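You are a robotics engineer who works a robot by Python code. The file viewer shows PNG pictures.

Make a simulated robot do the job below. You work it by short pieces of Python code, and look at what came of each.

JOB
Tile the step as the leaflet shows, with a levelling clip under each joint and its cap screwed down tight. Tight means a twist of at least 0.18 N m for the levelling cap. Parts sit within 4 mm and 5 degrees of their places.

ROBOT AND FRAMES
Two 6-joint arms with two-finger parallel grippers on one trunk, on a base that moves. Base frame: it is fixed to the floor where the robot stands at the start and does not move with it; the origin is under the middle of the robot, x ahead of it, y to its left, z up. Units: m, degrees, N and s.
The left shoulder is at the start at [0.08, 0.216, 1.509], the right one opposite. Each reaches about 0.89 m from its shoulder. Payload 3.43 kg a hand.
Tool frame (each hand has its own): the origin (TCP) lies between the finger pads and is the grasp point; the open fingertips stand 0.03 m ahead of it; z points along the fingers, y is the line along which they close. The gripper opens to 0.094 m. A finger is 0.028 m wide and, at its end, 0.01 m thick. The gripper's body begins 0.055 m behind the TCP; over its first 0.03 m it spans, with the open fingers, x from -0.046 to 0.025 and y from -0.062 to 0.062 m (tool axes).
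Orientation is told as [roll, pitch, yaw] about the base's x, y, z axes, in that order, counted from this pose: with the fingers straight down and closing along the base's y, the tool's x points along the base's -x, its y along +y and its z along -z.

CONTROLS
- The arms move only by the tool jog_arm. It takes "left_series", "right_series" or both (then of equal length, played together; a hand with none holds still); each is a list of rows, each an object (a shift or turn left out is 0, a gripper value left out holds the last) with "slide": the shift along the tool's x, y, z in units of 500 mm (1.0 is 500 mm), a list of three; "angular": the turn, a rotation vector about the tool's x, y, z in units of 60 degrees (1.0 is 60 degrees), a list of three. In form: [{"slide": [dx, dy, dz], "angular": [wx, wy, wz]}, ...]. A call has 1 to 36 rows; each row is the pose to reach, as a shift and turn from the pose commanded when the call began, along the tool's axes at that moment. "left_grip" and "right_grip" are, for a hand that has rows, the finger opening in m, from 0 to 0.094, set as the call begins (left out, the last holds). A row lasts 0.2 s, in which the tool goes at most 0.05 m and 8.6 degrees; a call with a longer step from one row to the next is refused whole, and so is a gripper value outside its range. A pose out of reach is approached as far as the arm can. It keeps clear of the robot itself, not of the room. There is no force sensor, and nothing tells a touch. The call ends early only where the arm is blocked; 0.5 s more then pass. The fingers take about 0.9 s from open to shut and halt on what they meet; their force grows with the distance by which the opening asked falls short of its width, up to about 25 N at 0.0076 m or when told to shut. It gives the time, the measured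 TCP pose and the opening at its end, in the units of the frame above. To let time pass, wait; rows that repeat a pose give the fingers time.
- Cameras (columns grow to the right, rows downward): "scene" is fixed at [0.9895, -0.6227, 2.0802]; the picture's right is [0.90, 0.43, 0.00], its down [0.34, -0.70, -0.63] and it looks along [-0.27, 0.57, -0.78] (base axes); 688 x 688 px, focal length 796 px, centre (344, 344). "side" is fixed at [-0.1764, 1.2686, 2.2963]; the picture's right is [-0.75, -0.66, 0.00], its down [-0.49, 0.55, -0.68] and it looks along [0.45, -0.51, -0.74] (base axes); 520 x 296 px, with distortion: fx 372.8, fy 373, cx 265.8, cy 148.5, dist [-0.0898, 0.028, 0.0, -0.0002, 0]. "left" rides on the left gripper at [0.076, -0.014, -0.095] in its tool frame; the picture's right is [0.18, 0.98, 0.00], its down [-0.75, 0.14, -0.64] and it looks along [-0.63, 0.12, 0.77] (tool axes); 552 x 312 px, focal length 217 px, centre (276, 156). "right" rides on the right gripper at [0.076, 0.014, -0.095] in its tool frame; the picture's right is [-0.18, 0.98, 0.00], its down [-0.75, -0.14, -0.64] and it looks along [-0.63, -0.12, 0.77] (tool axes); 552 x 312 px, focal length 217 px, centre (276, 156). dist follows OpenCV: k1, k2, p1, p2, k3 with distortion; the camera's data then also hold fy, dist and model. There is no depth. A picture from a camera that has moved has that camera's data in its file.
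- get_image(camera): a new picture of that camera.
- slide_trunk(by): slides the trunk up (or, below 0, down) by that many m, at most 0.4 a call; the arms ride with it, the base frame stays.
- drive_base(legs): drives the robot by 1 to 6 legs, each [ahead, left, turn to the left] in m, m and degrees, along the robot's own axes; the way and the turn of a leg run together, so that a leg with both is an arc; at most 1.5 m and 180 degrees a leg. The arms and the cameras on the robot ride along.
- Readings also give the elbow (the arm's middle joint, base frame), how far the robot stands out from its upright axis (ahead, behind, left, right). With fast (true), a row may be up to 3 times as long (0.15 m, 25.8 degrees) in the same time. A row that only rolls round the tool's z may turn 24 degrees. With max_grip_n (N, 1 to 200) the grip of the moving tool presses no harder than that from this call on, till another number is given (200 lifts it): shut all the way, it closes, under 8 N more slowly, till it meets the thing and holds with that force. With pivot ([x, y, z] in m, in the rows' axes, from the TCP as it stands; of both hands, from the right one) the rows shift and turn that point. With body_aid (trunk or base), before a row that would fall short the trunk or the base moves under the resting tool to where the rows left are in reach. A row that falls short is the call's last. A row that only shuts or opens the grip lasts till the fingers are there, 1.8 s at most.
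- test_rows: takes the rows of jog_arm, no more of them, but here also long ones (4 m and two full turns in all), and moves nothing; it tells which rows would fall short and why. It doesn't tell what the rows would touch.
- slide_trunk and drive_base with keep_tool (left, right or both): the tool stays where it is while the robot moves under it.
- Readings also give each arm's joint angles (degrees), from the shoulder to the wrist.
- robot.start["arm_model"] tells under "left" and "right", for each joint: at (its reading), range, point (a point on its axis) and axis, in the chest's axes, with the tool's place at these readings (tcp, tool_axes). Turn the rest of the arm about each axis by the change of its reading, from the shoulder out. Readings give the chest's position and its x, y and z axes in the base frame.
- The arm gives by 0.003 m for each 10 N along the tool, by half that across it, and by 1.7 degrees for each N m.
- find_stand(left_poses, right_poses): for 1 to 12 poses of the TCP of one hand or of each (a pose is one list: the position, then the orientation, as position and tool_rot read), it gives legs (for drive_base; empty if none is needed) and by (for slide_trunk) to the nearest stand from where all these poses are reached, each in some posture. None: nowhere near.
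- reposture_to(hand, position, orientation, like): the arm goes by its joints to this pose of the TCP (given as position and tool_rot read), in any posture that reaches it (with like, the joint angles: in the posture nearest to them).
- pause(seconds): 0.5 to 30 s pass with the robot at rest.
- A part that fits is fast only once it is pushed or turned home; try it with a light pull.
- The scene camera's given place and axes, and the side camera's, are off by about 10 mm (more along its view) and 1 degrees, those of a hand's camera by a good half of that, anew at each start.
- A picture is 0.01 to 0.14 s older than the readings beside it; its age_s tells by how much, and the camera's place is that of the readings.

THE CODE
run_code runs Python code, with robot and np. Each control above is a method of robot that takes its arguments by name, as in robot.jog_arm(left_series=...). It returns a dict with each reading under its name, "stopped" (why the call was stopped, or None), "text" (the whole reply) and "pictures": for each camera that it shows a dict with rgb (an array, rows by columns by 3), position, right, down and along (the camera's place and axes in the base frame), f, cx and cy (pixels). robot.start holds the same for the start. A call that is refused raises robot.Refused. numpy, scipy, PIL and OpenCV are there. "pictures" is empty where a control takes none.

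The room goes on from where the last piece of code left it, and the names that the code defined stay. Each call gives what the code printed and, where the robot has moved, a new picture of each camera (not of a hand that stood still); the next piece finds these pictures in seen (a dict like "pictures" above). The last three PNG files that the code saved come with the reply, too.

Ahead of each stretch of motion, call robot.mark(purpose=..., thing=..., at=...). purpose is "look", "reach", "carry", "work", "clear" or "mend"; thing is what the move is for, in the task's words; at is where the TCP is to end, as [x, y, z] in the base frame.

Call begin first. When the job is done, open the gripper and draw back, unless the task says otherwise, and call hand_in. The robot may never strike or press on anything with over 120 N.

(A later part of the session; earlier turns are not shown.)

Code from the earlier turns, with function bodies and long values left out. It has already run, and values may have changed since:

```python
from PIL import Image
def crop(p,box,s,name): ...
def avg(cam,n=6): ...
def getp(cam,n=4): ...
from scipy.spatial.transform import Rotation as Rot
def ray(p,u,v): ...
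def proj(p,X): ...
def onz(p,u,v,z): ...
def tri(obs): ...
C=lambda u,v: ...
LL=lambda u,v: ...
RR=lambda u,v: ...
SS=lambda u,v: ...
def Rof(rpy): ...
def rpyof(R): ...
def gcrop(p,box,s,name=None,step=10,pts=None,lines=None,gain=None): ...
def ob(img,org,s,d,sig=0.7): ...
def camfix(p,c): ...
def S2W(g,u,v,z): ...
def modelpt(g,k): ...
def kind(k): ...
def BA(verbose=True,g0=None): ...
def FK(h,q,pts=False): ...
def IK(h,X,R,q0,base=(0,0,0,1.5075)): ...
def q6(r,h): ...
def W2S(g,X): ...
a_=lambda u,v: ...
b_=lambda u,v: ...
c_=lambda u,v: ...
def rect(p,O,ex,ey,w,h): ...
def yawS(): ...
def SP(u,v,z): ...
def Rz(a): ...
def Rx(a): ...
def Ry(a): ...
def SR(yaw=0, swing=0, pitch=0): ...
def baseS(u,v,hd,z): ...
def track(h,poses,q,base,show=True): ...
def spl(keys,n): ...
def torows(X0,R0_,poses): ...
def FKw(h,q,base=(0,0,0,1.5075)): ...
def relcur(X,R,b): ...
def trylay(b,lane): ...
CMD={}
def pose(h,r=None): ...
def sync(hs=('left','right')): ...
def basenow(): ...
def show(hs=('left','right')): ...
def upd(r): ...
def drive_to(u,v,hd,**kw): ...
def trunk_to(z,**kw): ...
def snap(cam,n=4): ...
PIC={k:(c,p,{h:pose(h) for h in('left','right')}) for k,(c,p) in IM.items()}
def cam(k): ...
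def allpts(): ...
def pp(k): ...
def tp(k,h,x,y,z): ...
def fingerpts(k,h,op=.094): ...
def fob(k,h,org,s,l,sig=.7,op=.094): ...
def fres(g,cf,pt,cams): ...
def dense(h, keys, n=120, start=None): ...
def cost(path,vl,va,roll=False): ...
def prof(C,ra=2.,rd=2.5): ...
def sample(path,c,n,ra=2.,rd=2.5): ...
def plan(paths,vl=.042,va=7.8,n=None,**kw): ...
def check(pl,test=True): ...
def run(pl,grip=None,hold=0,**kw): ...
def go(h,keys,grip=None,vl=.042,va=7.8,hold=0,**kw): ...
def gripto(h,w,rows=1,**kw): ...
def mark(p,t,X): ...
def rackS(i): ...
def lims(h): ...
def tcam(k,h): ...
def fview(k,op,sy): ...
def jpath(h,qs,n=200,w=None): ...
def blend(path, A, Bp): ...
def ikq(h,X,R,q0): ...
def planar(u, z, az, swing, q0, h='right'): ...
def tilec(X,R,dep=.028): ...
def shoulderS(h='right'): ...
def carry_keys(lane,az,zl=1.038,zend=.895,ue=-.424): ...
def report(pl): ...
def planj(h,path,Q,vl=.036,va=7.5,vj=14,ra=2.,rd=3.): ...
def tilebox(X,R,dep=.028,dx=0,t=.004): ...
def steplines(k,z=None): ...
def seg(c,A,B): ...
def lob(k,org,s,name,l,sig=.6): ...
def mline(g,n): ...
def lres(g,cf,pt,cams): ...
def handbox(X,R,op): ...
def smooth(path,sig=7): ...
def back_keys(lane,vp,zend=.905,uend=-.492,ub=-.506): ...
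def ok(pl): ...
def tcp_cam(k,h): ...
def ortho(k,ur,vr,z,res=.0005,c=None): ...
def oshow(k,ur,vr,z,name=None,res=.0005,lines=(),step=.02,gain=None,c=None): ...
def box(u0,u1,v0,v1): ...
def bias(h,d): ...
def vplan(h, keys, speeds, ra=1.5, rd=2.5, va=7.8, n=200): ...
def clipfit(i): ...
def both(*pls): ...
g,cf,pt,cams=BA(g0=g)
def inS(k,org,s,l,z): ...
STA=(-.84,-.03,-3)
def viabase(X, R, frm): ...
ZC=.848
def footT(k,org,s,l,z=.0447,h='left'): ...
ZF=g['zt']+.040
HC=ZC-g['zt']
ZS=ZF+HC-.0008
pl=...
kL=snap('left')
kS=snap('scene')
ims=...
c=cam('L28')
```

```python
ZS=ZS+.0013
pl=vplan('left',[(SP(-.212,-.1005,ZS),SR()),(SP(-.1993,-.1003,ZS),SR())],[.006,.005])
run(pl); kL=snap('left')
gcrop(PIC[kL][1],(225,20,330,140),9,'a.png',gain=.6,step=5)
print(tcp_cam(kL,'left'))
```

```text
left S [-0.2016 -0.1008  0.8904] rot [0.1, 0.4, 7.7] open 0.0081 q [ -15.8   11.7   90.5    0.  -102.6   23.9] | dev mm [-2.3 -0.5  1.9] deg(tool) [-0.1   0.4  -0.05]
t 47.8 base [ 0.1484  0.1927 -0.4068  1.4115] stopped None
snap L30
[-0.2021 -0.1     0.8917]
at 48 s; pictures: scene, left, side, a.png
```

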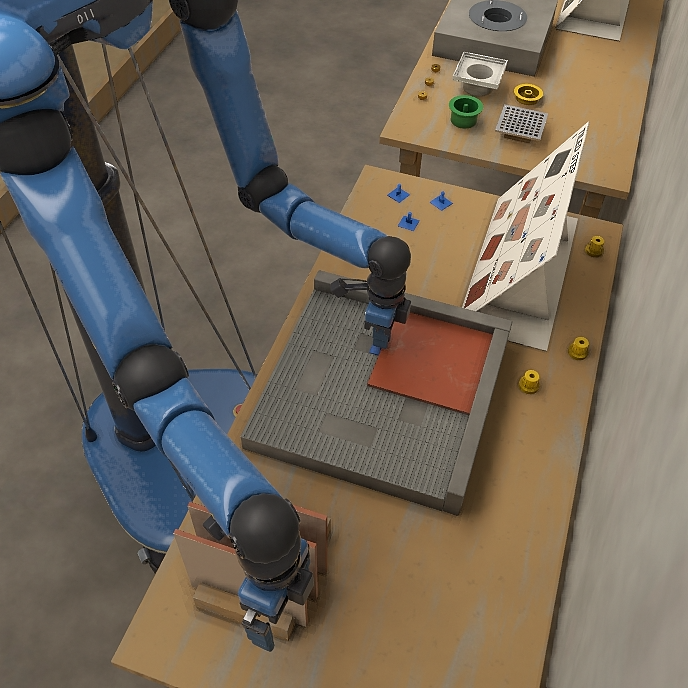

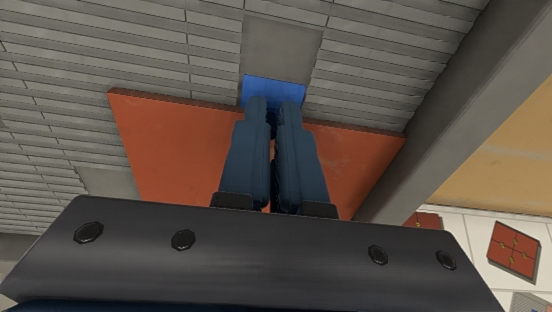

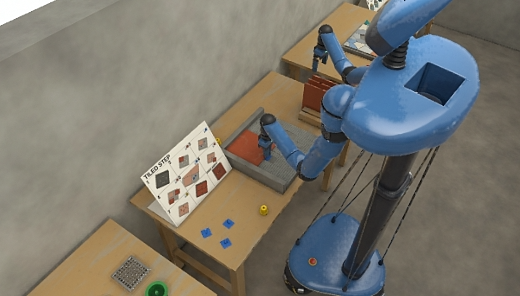

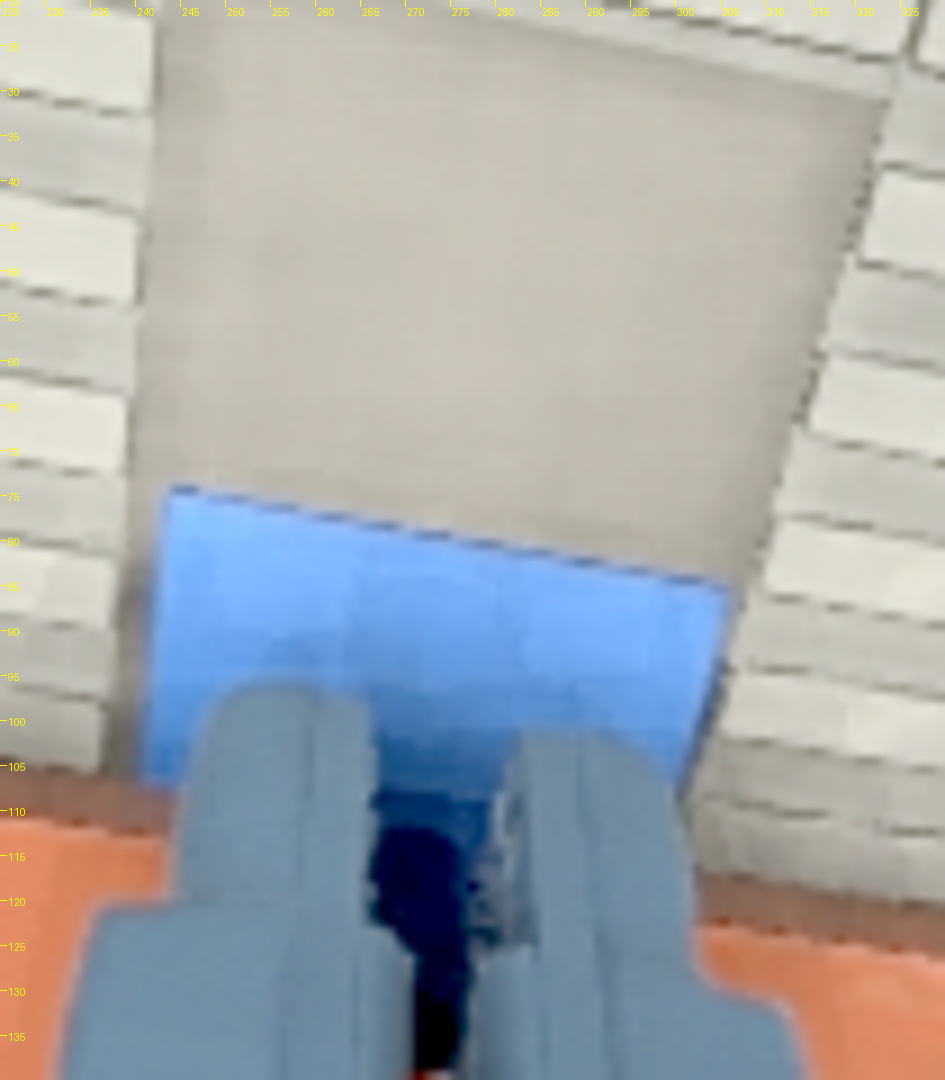

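```python
print(inS('L30',(225,20),9,[(169,485),(729,585)],.8445), inS('L30',(225,20),9,[(0,815),(160,835),(700,922),(940,958)],.8528))
clipfit(3)
mark('clear','first levelling clip',SP(-.203,-.1,.925))
gripto('left',.03)
C3=(-.2597,.3069,-5.)
keys=[(SP(-.2005,-.1003,.912),SR()),(SP(-.215,-.03,.93),SR(-1)),(SP(-.24,.16,.928),SR(-3)),(SP(-.257,.29,.90),SR(C3[2])),(SP(C3[0],C3[1],.885),SR(C3[2]))]
pl=vplan('left',keys,[.02,.04,.045,.045,.02])
for X,R in pl['left']: print(W2S(g,X).round(3),end=' ')
check(pl,False)
if ok(pl):
    mark('reach','second levelling clip',SP(C3[0],C3[1],ZC))
    run(pl,{'left':.044}); kL=snap('left');kS=snap('scene',8)
    gcrop(PIC[kL][1],(200,30,350,140),8,'a.png',gain=.8,pts=pp(kL))
    gcrop(PIC[kS][1],(345,305,425,375),12,'b.png',gain=.8)
```

```text
[[-0.2205 -0.1196  0.8445]
 [-0.2204 -0.0796  0.8445]] [[-0.1977 -0.1291  0.8528]
 [-0.198  -0.1175  0.8528]
 [-0.1977 -0.0766  0.8528]
 [-0.1977 -0.0575  0.8528]]
3 [-0.2595  0.3066  0.8023] top [-0.2596  0.3069  0.8334] b-a 0.0398 -4.9 b-c 0.0397 85.4
left S [-0.1995 -0.1013  0.8897] rot [0.1, -0.1, 7.7] open 0.0297 q [ -15.8   11.6   90.4   -0.1 -102.    23.8] | dev mm [-0.2 -1.   1.2] deg(tool) [-0.1  -0.1  -0.05]
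t 48.9 base [ 0.1489  0.1929 -0.4068  1.4123] stopped None
[-0.199 -0.1    0.895] [-0.201 -0.1    0.914] [-0.209 -0.066  0.927] [-0.215 -0.028  0.93 ] [-0.222  0.014  0.93 ] [-0.227  0.057  0.93 ] [-0.233  0.1    0.929] [-0.238  0.142  0.928] [-0.243  0.185  0.927] [-0.248  0.227  0.92 ] [-0.254  0.268  0.909] [-0.258  0.296  0.896] [-0.259  0.304  0.888] [-0.26   0.307  0.885] left 14 rows  err 0.0 maxstep [7. 3. 6. 0. 3. 7.] min [ -16.    2.   91.   -0. -112.  -40.] max [  43.   12.  109.    0. -102.   24.]
   end q [  43.    8.   94.   -0. -102.  -40.]
left S [-0.2594  0.3051  0.8851] rot [0.0, 0.3, 2.7] open 0.0439 q [  43.3    8.2   94.2   -0.2 -102.7  -40.2] | dev mm [ 0.3 -1.8  0.1] deg(tool) [ 0.    0.3  -0.05]
t 52.0 base [ 0.1492  0.1929 -0.4068  1.4123] stopped None
snap L31
snap sc32
at 52 s; pictures: scene, left, side, a.png, b.png
```

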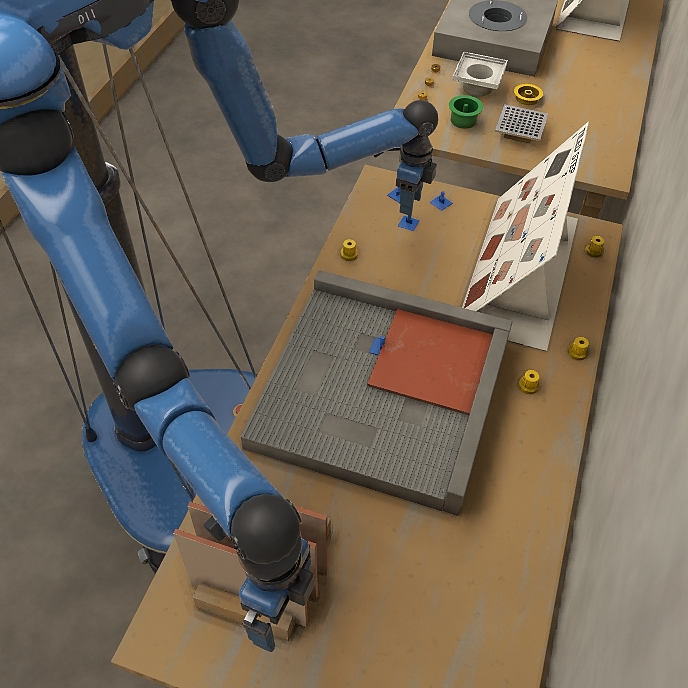

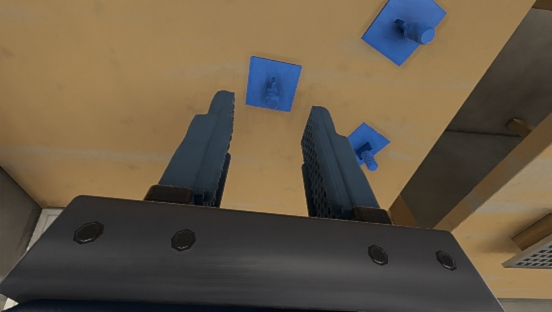

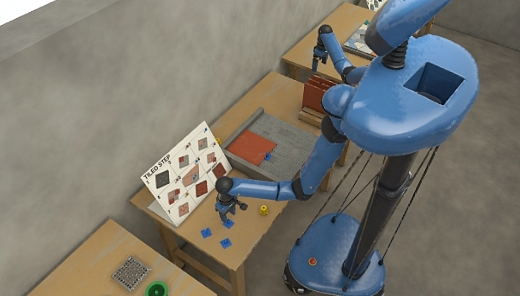

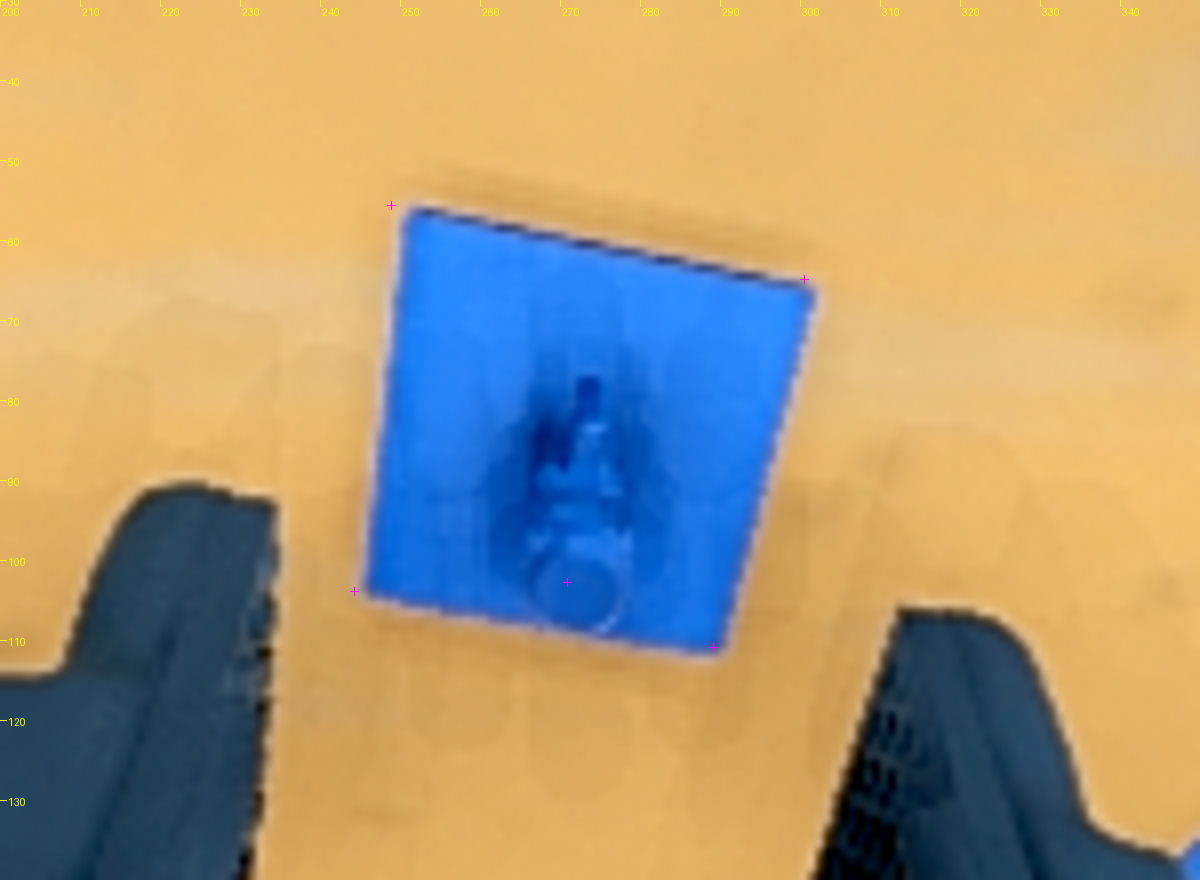

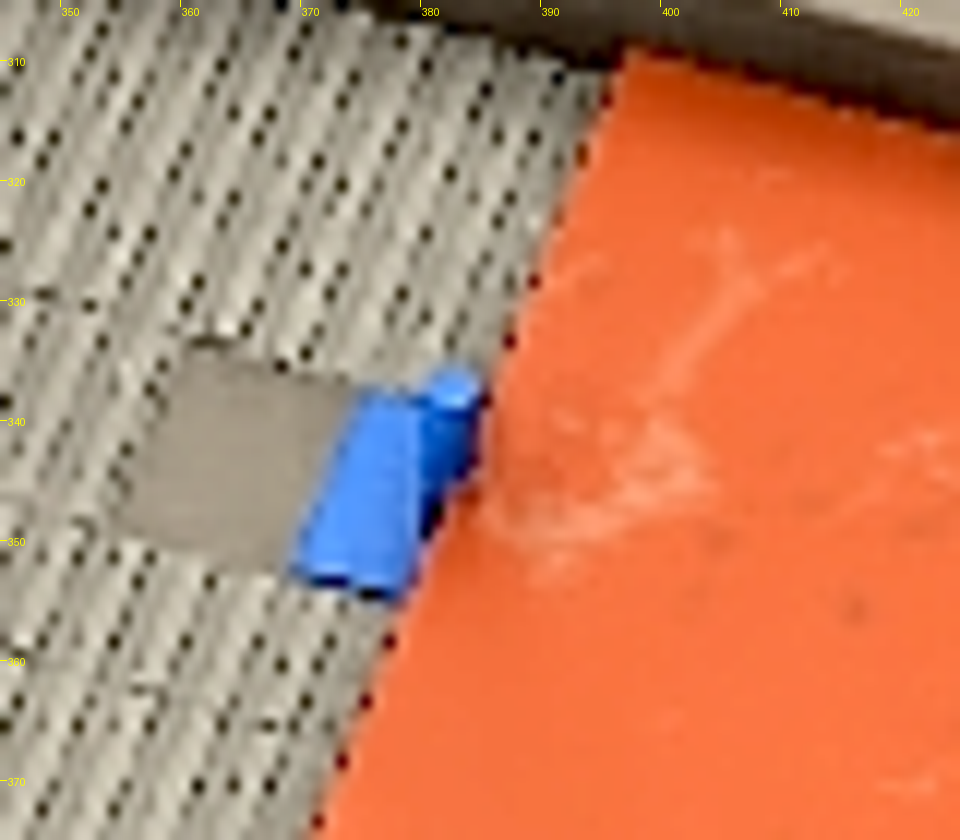

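```python
def mkTC():
    TC={}
    for h in('left','right'):
        qs=[tcam(k,h) for k in PIC if PIC[k][0]==h]
        q=dict(qs[0]); q['position']=np.mean([a['position'] for a in qs],0)
        M=Rot.from_matrix([np.stack([a['right'],a['down'],a['along']],1) for a in qs]).mean().as_matrix()
        q['right'],q['down'],q['along']=M.T; TC[h]=q; print(h,q['position'],np.std([a['position'] for a in qs],0))
    return TC
TC=mkTC()
def camC(h,k=None,P=None):
    X,R=P or CMD[h]; q=dict(TC[h]); q['position']=X+R@q['position']
    for a in('right','down','along'): q[a]=R@TC[h][a]
    if k: q['rgb']=PIC[k][1]['rgb']
    return q
def inC(h,org,s,l,z,P=None): return np.array([W2S(g,onz(camC(h,P=P),org[0]+u/s,org[1]+v/s,z)) for u,v in l])
bias('left',(-.1,-1.0,.4))
def sq(P_):
    e1=(P_[3]-P_[0]+P_[2]-P_[1])/2;e2=(P_[1]-P_[0]+P_[2]-P_[3])/2
    a=(np.degrees(np.arctan2(e1[1],e1[0]))+np.degrees(np.arctan2(e2[1],e2[0]))-90)/2
    print('centre',P_.mean(0),'sides',np.linalg.norm(e1).round(4),np.linalg.norm(e2).round(4),'angle %.2f'%a); return P_.mean(0),a
c_,a_=sq(inC('left',(200,30),8,[(405,205),(818,287),(722,657),(364,596)],g['zt']+.001))
print(inC('left',(200,30),8,[(580,592)],g['zt']+.031))
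X=SP(c_[0],c_[1],ZC+.0005)
run(vplan('left',[(SP(c_[0],c_[1],.868),SR(a_)),(X,SR(a_))],[.012,.01]),{'left':.026})
gripto('left',0); kL=snap('left')
gcrop(PIC[kL][1],(225,50,330,140),9,'a.png',gain=.6,step=5)
```

```text
left [ 0.0692 -0.0103 -0.0892] [0.0007 0.0006 0.0009]
right [ 0.072   0.012  -0.0911] [0.0011 0.0006 0.0011]
centre [-0.2593  0.3077  0.8033] sides 0.0403 0.0396 angle -5.37
[[-0.2588  0.3079  0.8333]]
left S [-0.2601  0.308   0.8484] rot [0.2, -0.1, 2.4] open 0.0262 q [ 43.5   7.9  88.   -0.1 -95.7 -40.8] | dev mm [-0.8  0.3 -0.1] deg(tool) [-0.2  -0.1  -0.12]
t 53.7 base [ 0.1493  0.1931 -0.4068  1.4123] stopped None
left S [-0.2602  0.3077  0.8487] rot [0.2, 0.0, 2.4] open 0.008 q [ 43.5   7.9  88.1  -0.1 -95.8 -40.7] | dev mm [-0.8  0.   0.2] deg(tool) [-0.2   0.   -0.12]
t 54.8 base [ 0.1492  0.193  -0.4068  1.4123] stopped None
snap L33
at 55 s; pictures: scene, left, side, a.png
```

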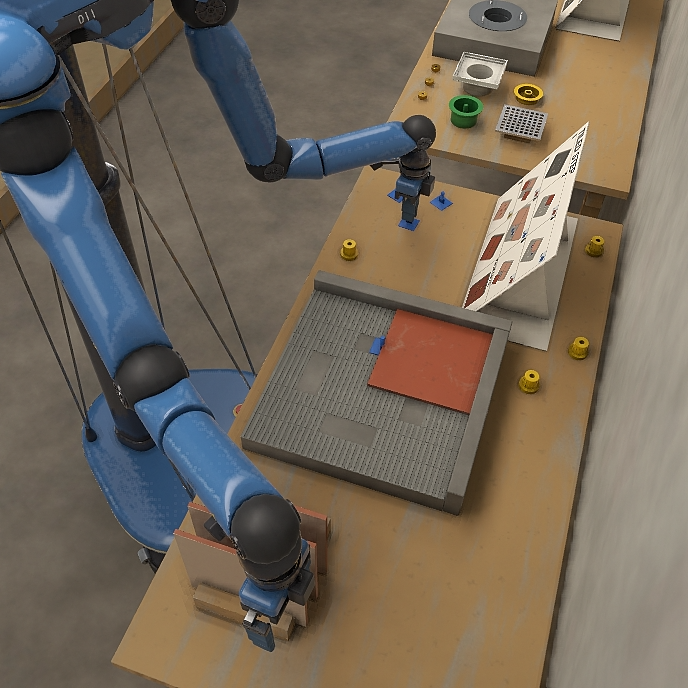

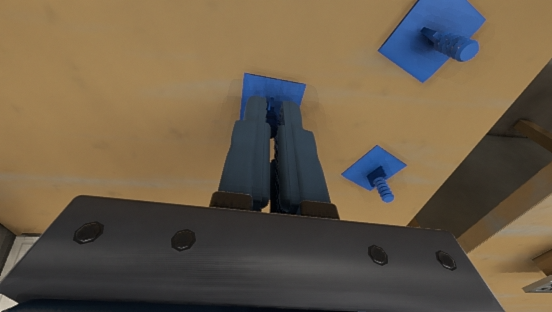

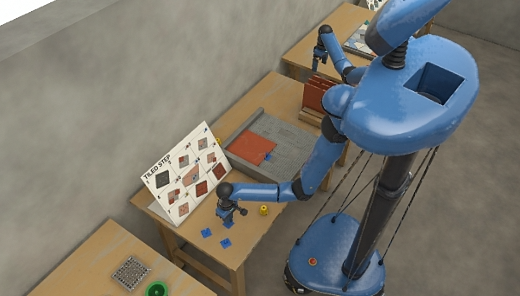

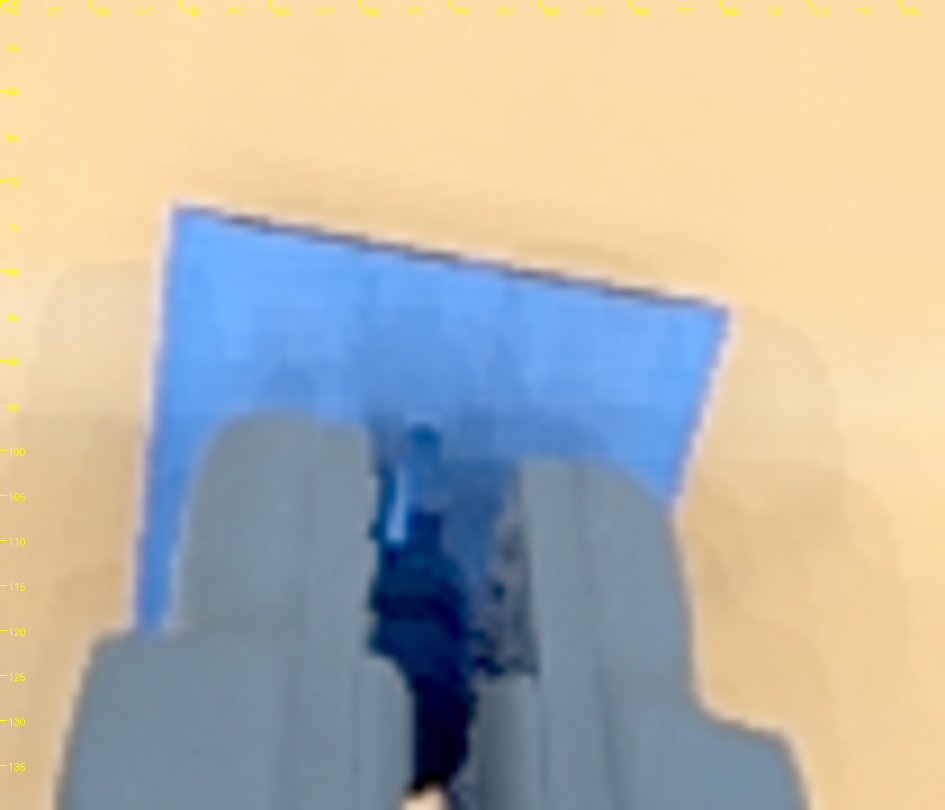

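```python
def footT(org,s,l,z=.0452,h='left'):
    q=TC[h]; P_=np.array([onz(q,org[0]+u/s,org[1]+v/s,z) for u,v in l]); d=P_[1]-P_[0]
    print('foot in tool',P_.round(4).tolist(),'len %.4f ang %.2f'%(np.linalg.norm(d),np.degrees(np.arctan2(-d[0],d[1]))),'mid',P_.mean(0)); return P_
footT((225,50),9,[(172,203),(731,310)])
keys=[(SP(-.258,.304,.875),SR(-5.4)),(SP(-.235,.21,.932),SR(-4)),(SP(-.17,0,.938),SR(-2)),(SP(-.125,-.14,.936),SR(-.5)),(SP(-.103,-.218,.915),SR()),(SP(-.1005,-.2268,.900),SR())]
pl=vplan('left',keys,[.025,.042,.045,.045,.035,.015])
for X,R in pl['left']: print(W2S(g,X).round(3),end=' ')
check(pl,False)
if ok(pl):
    mark('carry','second levelling clip',SP(-.1005,-.2015,.89))
    run(pl); kL=snap('left')
    gcrop(PIC[kL][1],(180,30,370,170),6,'a.png',gain=.8,lines=steplines(kL))
    oshow(kL,(-.15,-.05),(-.28,-.18),.845,'b.png',res=.00011,step=.01,gain=.8,c=camC('left',kL))
```

```text
foot in tool [[0.0202, -0.0192, 0.0452], [0.0197, 0.0203, 0.0452]] len 0.0395 ang 0.71 mid [0.0199 0.0006 0.0452]
[-0.259  0.307  0.857] [-0.257  0.302  0.881] [-0.25   0.273  0.909] [-0.242  0.237  0.926] [-0.232  0.198  0.933] [-0.219  0.155  0.935] [-0.206  0.113  0.936] [-0.193  0.072  0.937] [-0.179  0.03   0.938] [-0.166 -0.012  0.938] [-0.152 -0.054  0.938] [-0.139 -0.096  0.937] [-0.126 -0.137  0.936] [-0.116 -0.171  0.932] [-0.107 -0.203  0.923] [-0.102 -0.221  0.911] [-0.101 -0.226  0.903] [-0.101 -0.227  0.9  ] left 18 rows  err 0.0 maxstep [7. 5. 9. 0. 5. 7.] min [ -23.    6.   48.   -0. -112.  -41.] max [ 44.  39. 106.   0. -88.  31.]
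   end q [-23.  39.  48.   0. -88.  31.]
left S [-0.1001 -0.226   0.9015] rot [0.2, 0.4, 7.8] open 0.008 q [-23.2  39.6  48.1   0.  -88.   31.5] | dev mm [0.4 0.8 1.5] deg(tool) [-0.2   0.4  -0.15]
t 58.7 base [ 0.1494  0.1931 -0.4068  1.4123] stopped None
snap L34
at 59 s; pictures: scene, left, side, a.png, b.png
```

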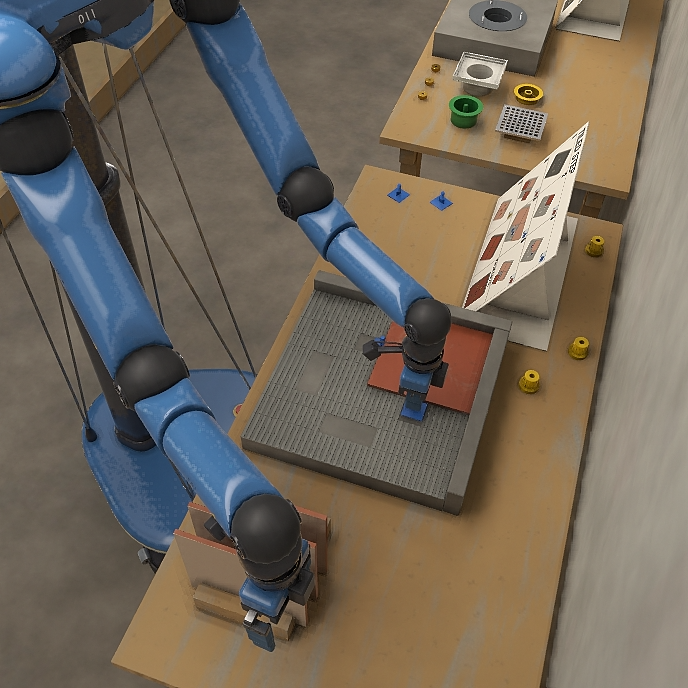

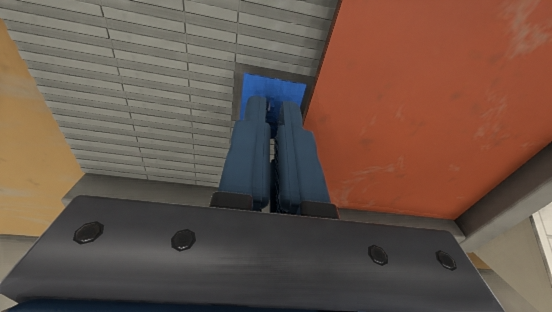

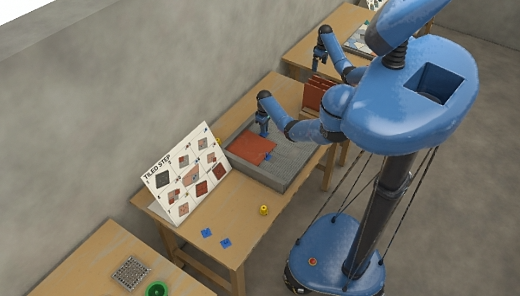

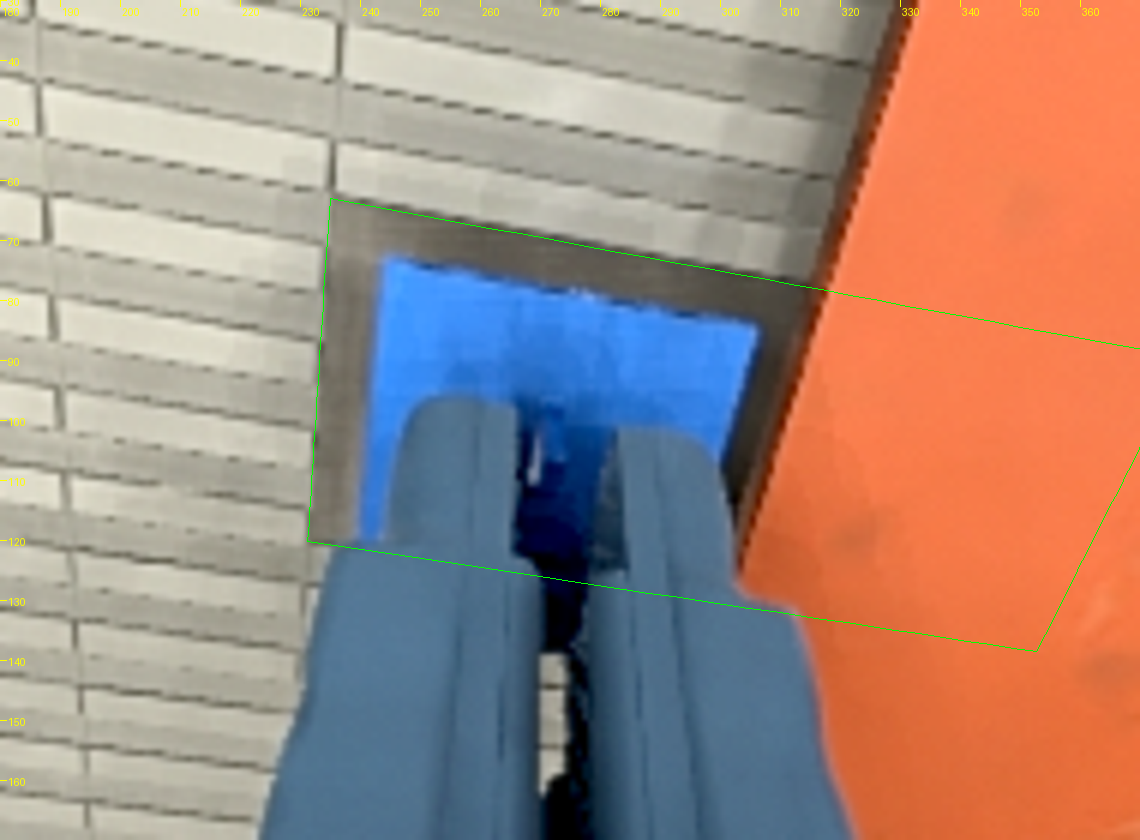

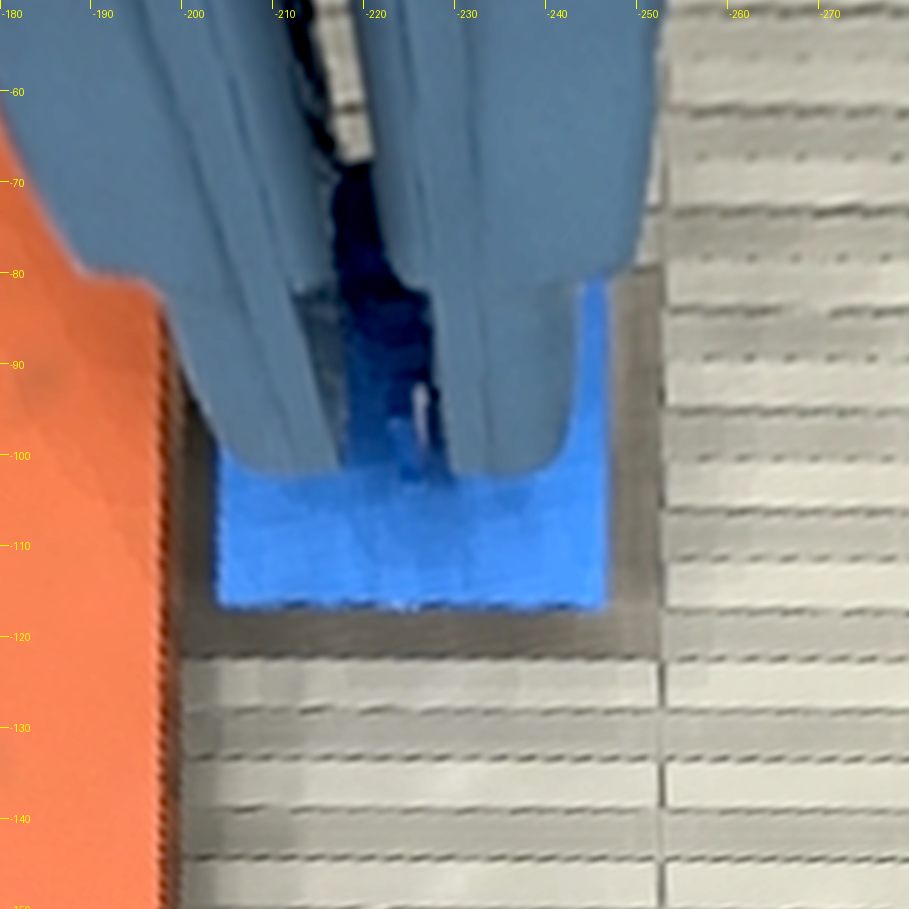

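```python
ZS=.8889
pl=vplan('left',[(SP(-.1004,-.2268,ZS+.002),SR(.5)),(SP(-.1004,-.2258,ZS),SR(.5)),(SP(-.1004,-.217,ZS),SR(.5)),(SP(-.1004,-.2007,ZS),SR(.5))],[.006,.003,.005,.006])
run(pl); kL=snap('left')
gcrop(PIC[kL][1],(180,30,370,170),6,'a.png',gain=.8,lines=steplines(kL))
print(tcp_cam(kL,'left'))
```

```text
left S [-0.0995 -0.2028  0.8909] rot [-0.3, -0.3, 8.1] open 0.008 q [-21.   36.3  52.2   0.1 -88.1  29.5] | dev mm [ 0.9 -2.1  2. ] deg(tool) [ 0.3  -0.3   0.05]
t 60.8 base [ 0.1487  0.1926 -0.4068  1.4123] stopped None
snap L35
[-0.1008 -0.2012  0.8911]
at 61 s; pictures: scene, left, side, a.png
```

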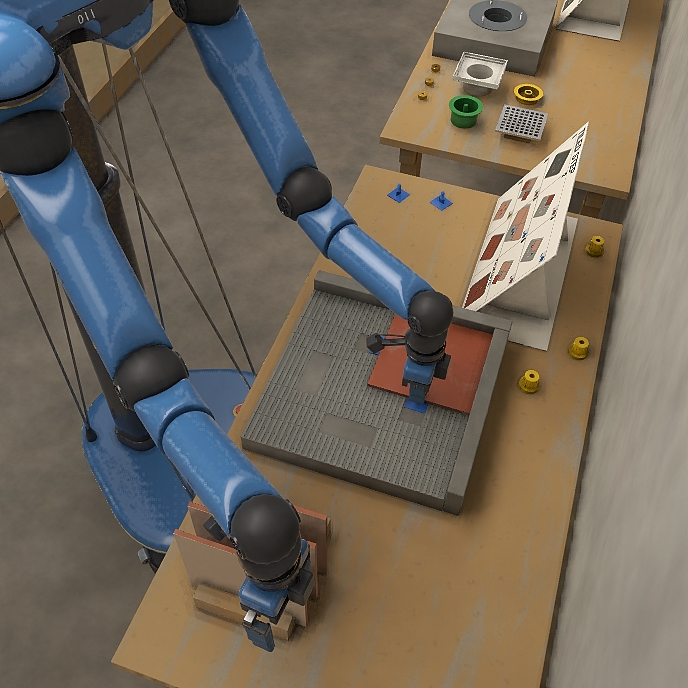

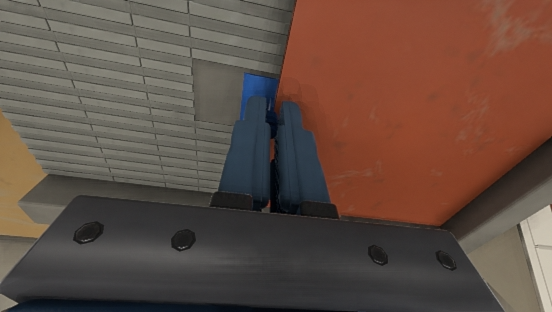

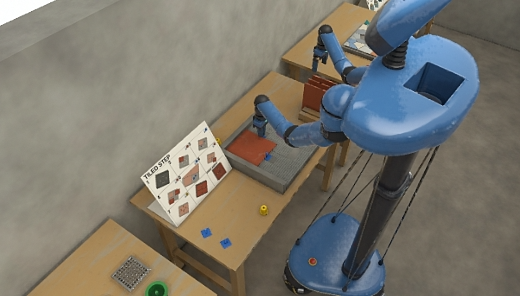

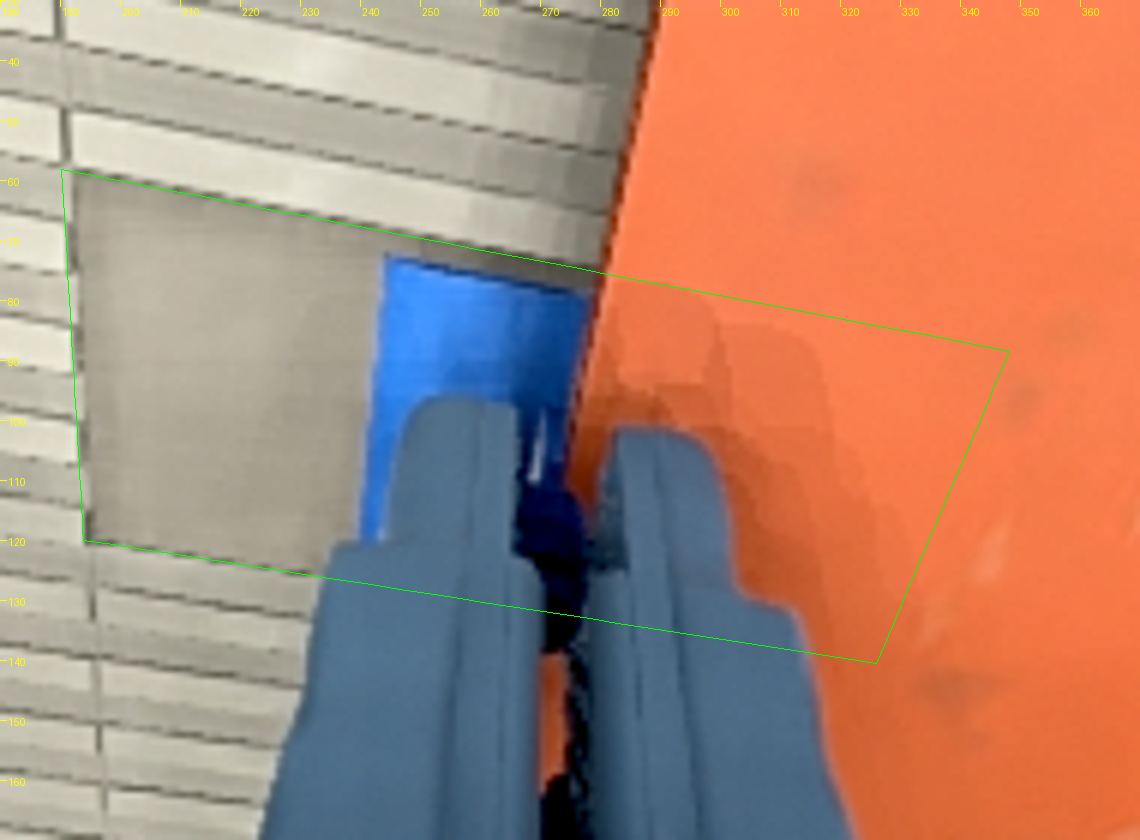

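```python
mark('clear','second levelling clip',SP(-.31,.394,.9))
gripto('left',.03)
keys=[(SP(-.1005,-.201,.912),SR()),(SP(-.13,-.13,.934),SR(-3)),(SP(-.22,.12,.934),SR(-13)),(SP(-.30,.36,.912),SR(-23)),(SP(-.3104,.394,.898),SR(-24))]
pl=vplan('left',keys,[.02,.04,.046,.046,.025])
pl['right']=[CMD['right']]*len(pl['left'])
check(pl,False)
if ok(pl):
    run(pl,{'left':.044,'right':.03}); kS=snap('scene',8); kL=snap('left'); PL36=CMD['left']
    gcrop(PIC[kS][1],(345,305,485,435),8,'b.png',gain=.8)
    mark('reach','second tile',SP(-.252,-.56,.98))
    drive_to(*STA); show(); kR=snap('right')
    q=[modelpt(g,f'T{i}_{e}') for i in(2,3,4) for e in('nt','ft')]
    gcrop(PIC[kR][1],(100,0,450,230),4,'a.png',pts=proj(cam(kR),np.array(q[1::2])),gain=.8)
```

```text
left S [-0.0987 -0.2006  0.8889] rot [0.3, 0.0, 8.1] open 0.0299 q [-21.   36.4  51.6  -0.2 -88.   29.6] | dev mm [1.7 0.1 0. ] deg(tool) [-0.3  -0.    0.05]
t 61.7 base [ 0.1492  0.1928 -0.4011  1.4123] stopped None
left 19 rows  err 0.0 maxstep [ 7.  5. 12.  0.  6.  8.] min [ -21.    3.   53.   -0. -112.  -73.] max [ 57.  36. 108.   0. -89.  29.]
   end q [  57.   12.   92.   -0. -103.  -73.]
right 19 rows  err 0.0 maxstep [0. 0. 0. 0. 0. 0.] min [  28.   47.   64.    1. -109.  -31.] max [  28.   47.   64.    1. -109.  -31.]
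   end q [  28.   47.   64.    1. -109.  -31.]
left S [-0.3113  0.3929  0.8978] rot [0.0, 0.4, -16.1] open 0.0441 q [  56.9   11.6   92.1   -0.3 -103.7  -72.6] | dev mm [-0.9 -1.1 -0.2] deg(tool) [ 0.    0.4  -0.25]
right S [-0.161  -0.7107  1.0618] rot [0.2, -1.8, 2.5] open 0.0302 q [  28.2   47.    63.4    1.1 -108.9  -30.8] | dev mm [ 0.6  0.8 -0.2] deg(tool) [-0.2   0.2   0.09]
t 66.5 base [ 0.1493  0.1931 -0.4068  1.4123] stopped None
snap sc36
snap L37
wanted [-0.0028  0.2748  4.6525] leg [-0.149   0.0873] 5.059334082118719
left S [-0.4971  0.5267  0.899 ] rot [0.1, 0.2, -11.0] open 0.0441 q [  57.1   11.4   92.3    0.  -103.7  -72.8] | dev mm [0. 0. 0.] deg(tool) [0. 0. 0.]
right S [-0.2485 -0.5607  1.0593] rot [0.2, -1.6, 7.6] open 0.0302 q [  28.2   47.    63.3    1.1 -108.9  -30.8] | dev mm [0. 0. 0.] deg(tool) [0. 0. 0.]
t 68.3 base [0.0014 0.2752 4.6575 1.4115] stopped None
snap R38
at 68 s; pictures: scene, right, left, side, b.png, a.png
```

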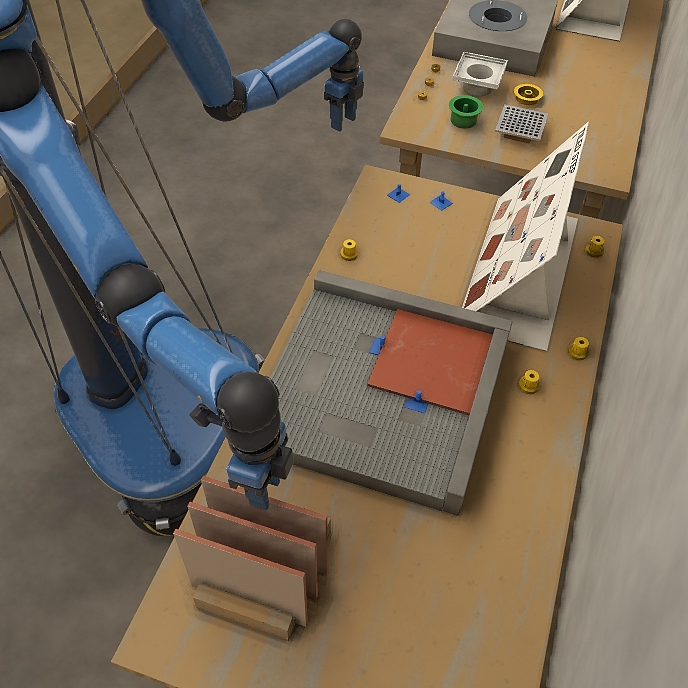

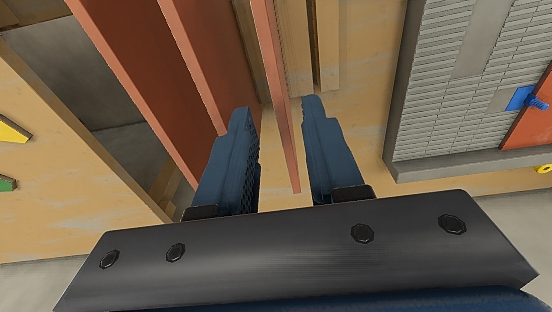

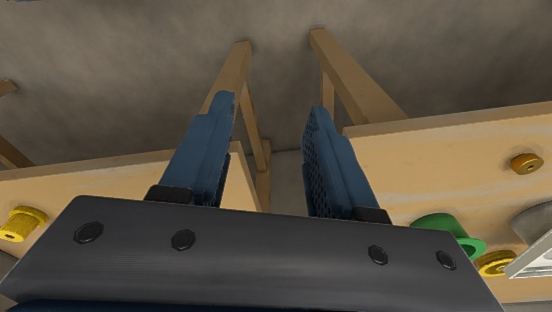

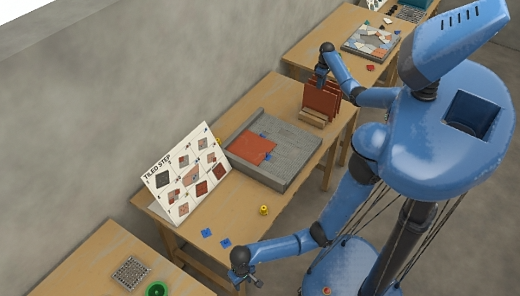

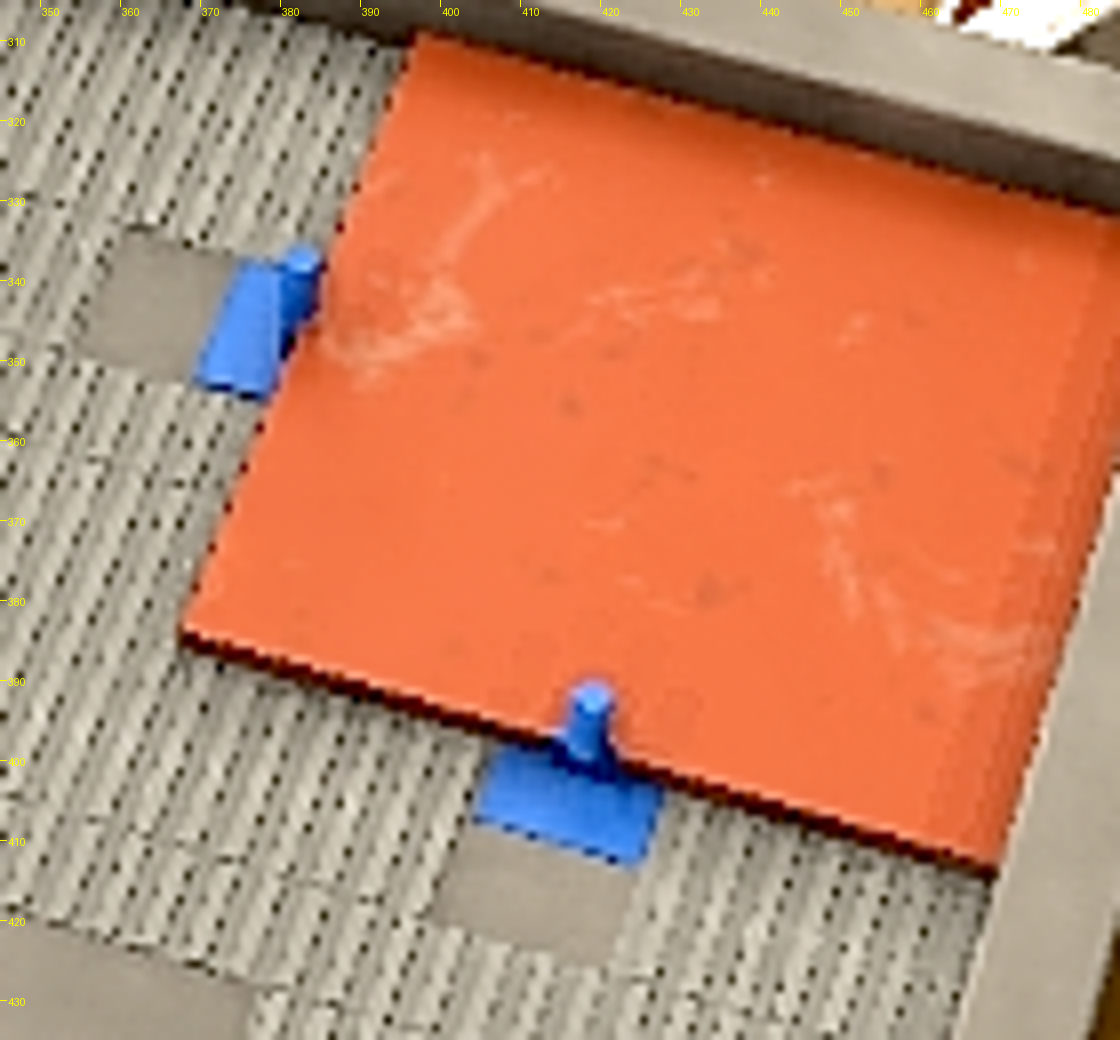

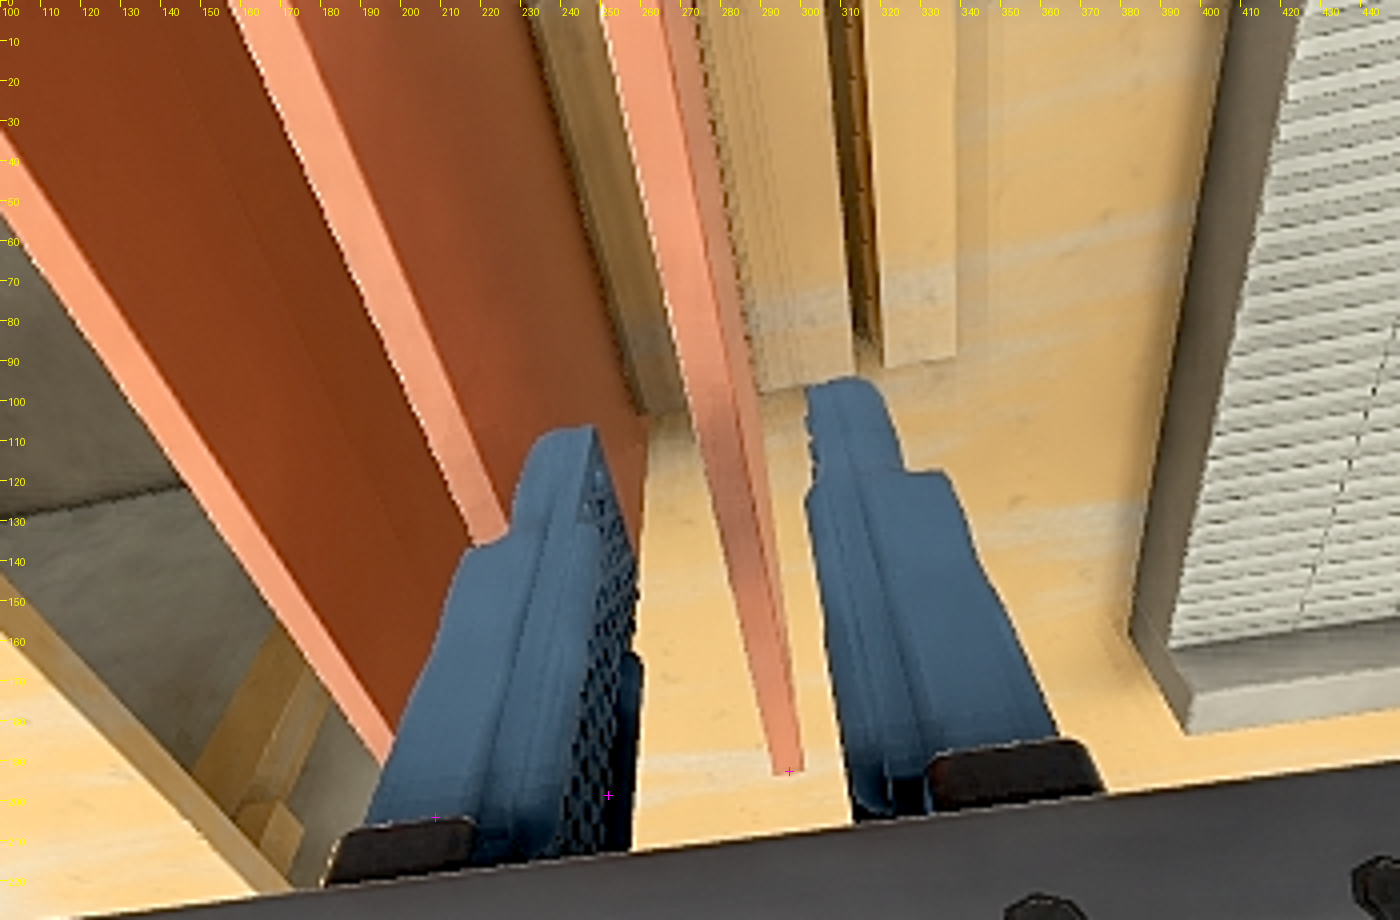

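```python
def resync(h,k,zprev=None):
    X,R=pose(h); Xc=SP(*tcp_cam(k,h)); Xn=(X+Xc)/2
    if zprev: Xn[2]=(X[2]+Xc[2]+2*zprev)/4
    CMD[h]=(Xn,R); print('resync',W2S(g,X),W2S(g,Xc),W2S(g,Xn))
resync('right','R38',1.0617)
e=inC('right',(100,0),4,[(603,0),(660,0),(773,775),(804,771)],1.013); print(e)
uc=e[2:,0].mean()-.0997; vc=(e[:2,1].mean()*.6+e[2:,1].mean()*.4); print(uc,vc)
X=SP(uc,vc,.9848)
pl=vplan('right',[(SP(uc,vc,1.04),SR()),(X,SR())],[.02,.025]); check(pl,False)
if ok(pl):
    run(pl,{'right':.027}); gripto('right',0,max_grip_n=200); k=snap('right')
```

```text
resync [-0.2485 -0.5607  1.0593] [-0.2476 -0.5608  1.0603] [-0.2481 -0.5608  1.0607]
[[-0.3117 -0.5632  1.013 ]
 [-0.3103 -0.556   1.013 ]
 [-0.1516 -0.5641  1.013 ]
 [-0.1516 -0.5563  1.013 ]]
-0.25127595261840385 -0.5598306595635143
right 6 rows  err 0.0 maxstep [0. 1. 3. 1. 3. 0.] min [  28.   45.   53.   -0. -108.  -31.] max [ 28.  47.  63.   1. -98. -31.]
   end q [ 28.  45.  53.  -0. -98. -31.]
right S [-0.2537 -0.5589  0.9859] rot [-0.2, -0.2, 7.6] open 0.0272 q [ 28.   45.1  53.    0.  -97.8 -30.9] | dev mm [-2.5  0.9  1.1] deg(tool) [ 0.2  -0.2   0.05]
t 70.5 base [-0.0042  0.2749  4.6632  1.4113] stopped None
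right S [-0.2526 -0.5584  0.9849] rot [-0.2, -0.2, 7.6] open 0.0122 q [ 28.   45.2  53.1  -0.1 -97.9 -30.9] | dev mm [-1.4  1.4  0.1] deg(tool) [ 0.2  -0.2   0.05]
t 71.3 base [-0.0041  0.2747  4.6575  1.4113] stopped None
snap R39
at 71 s; pictures: scene, right, side
```

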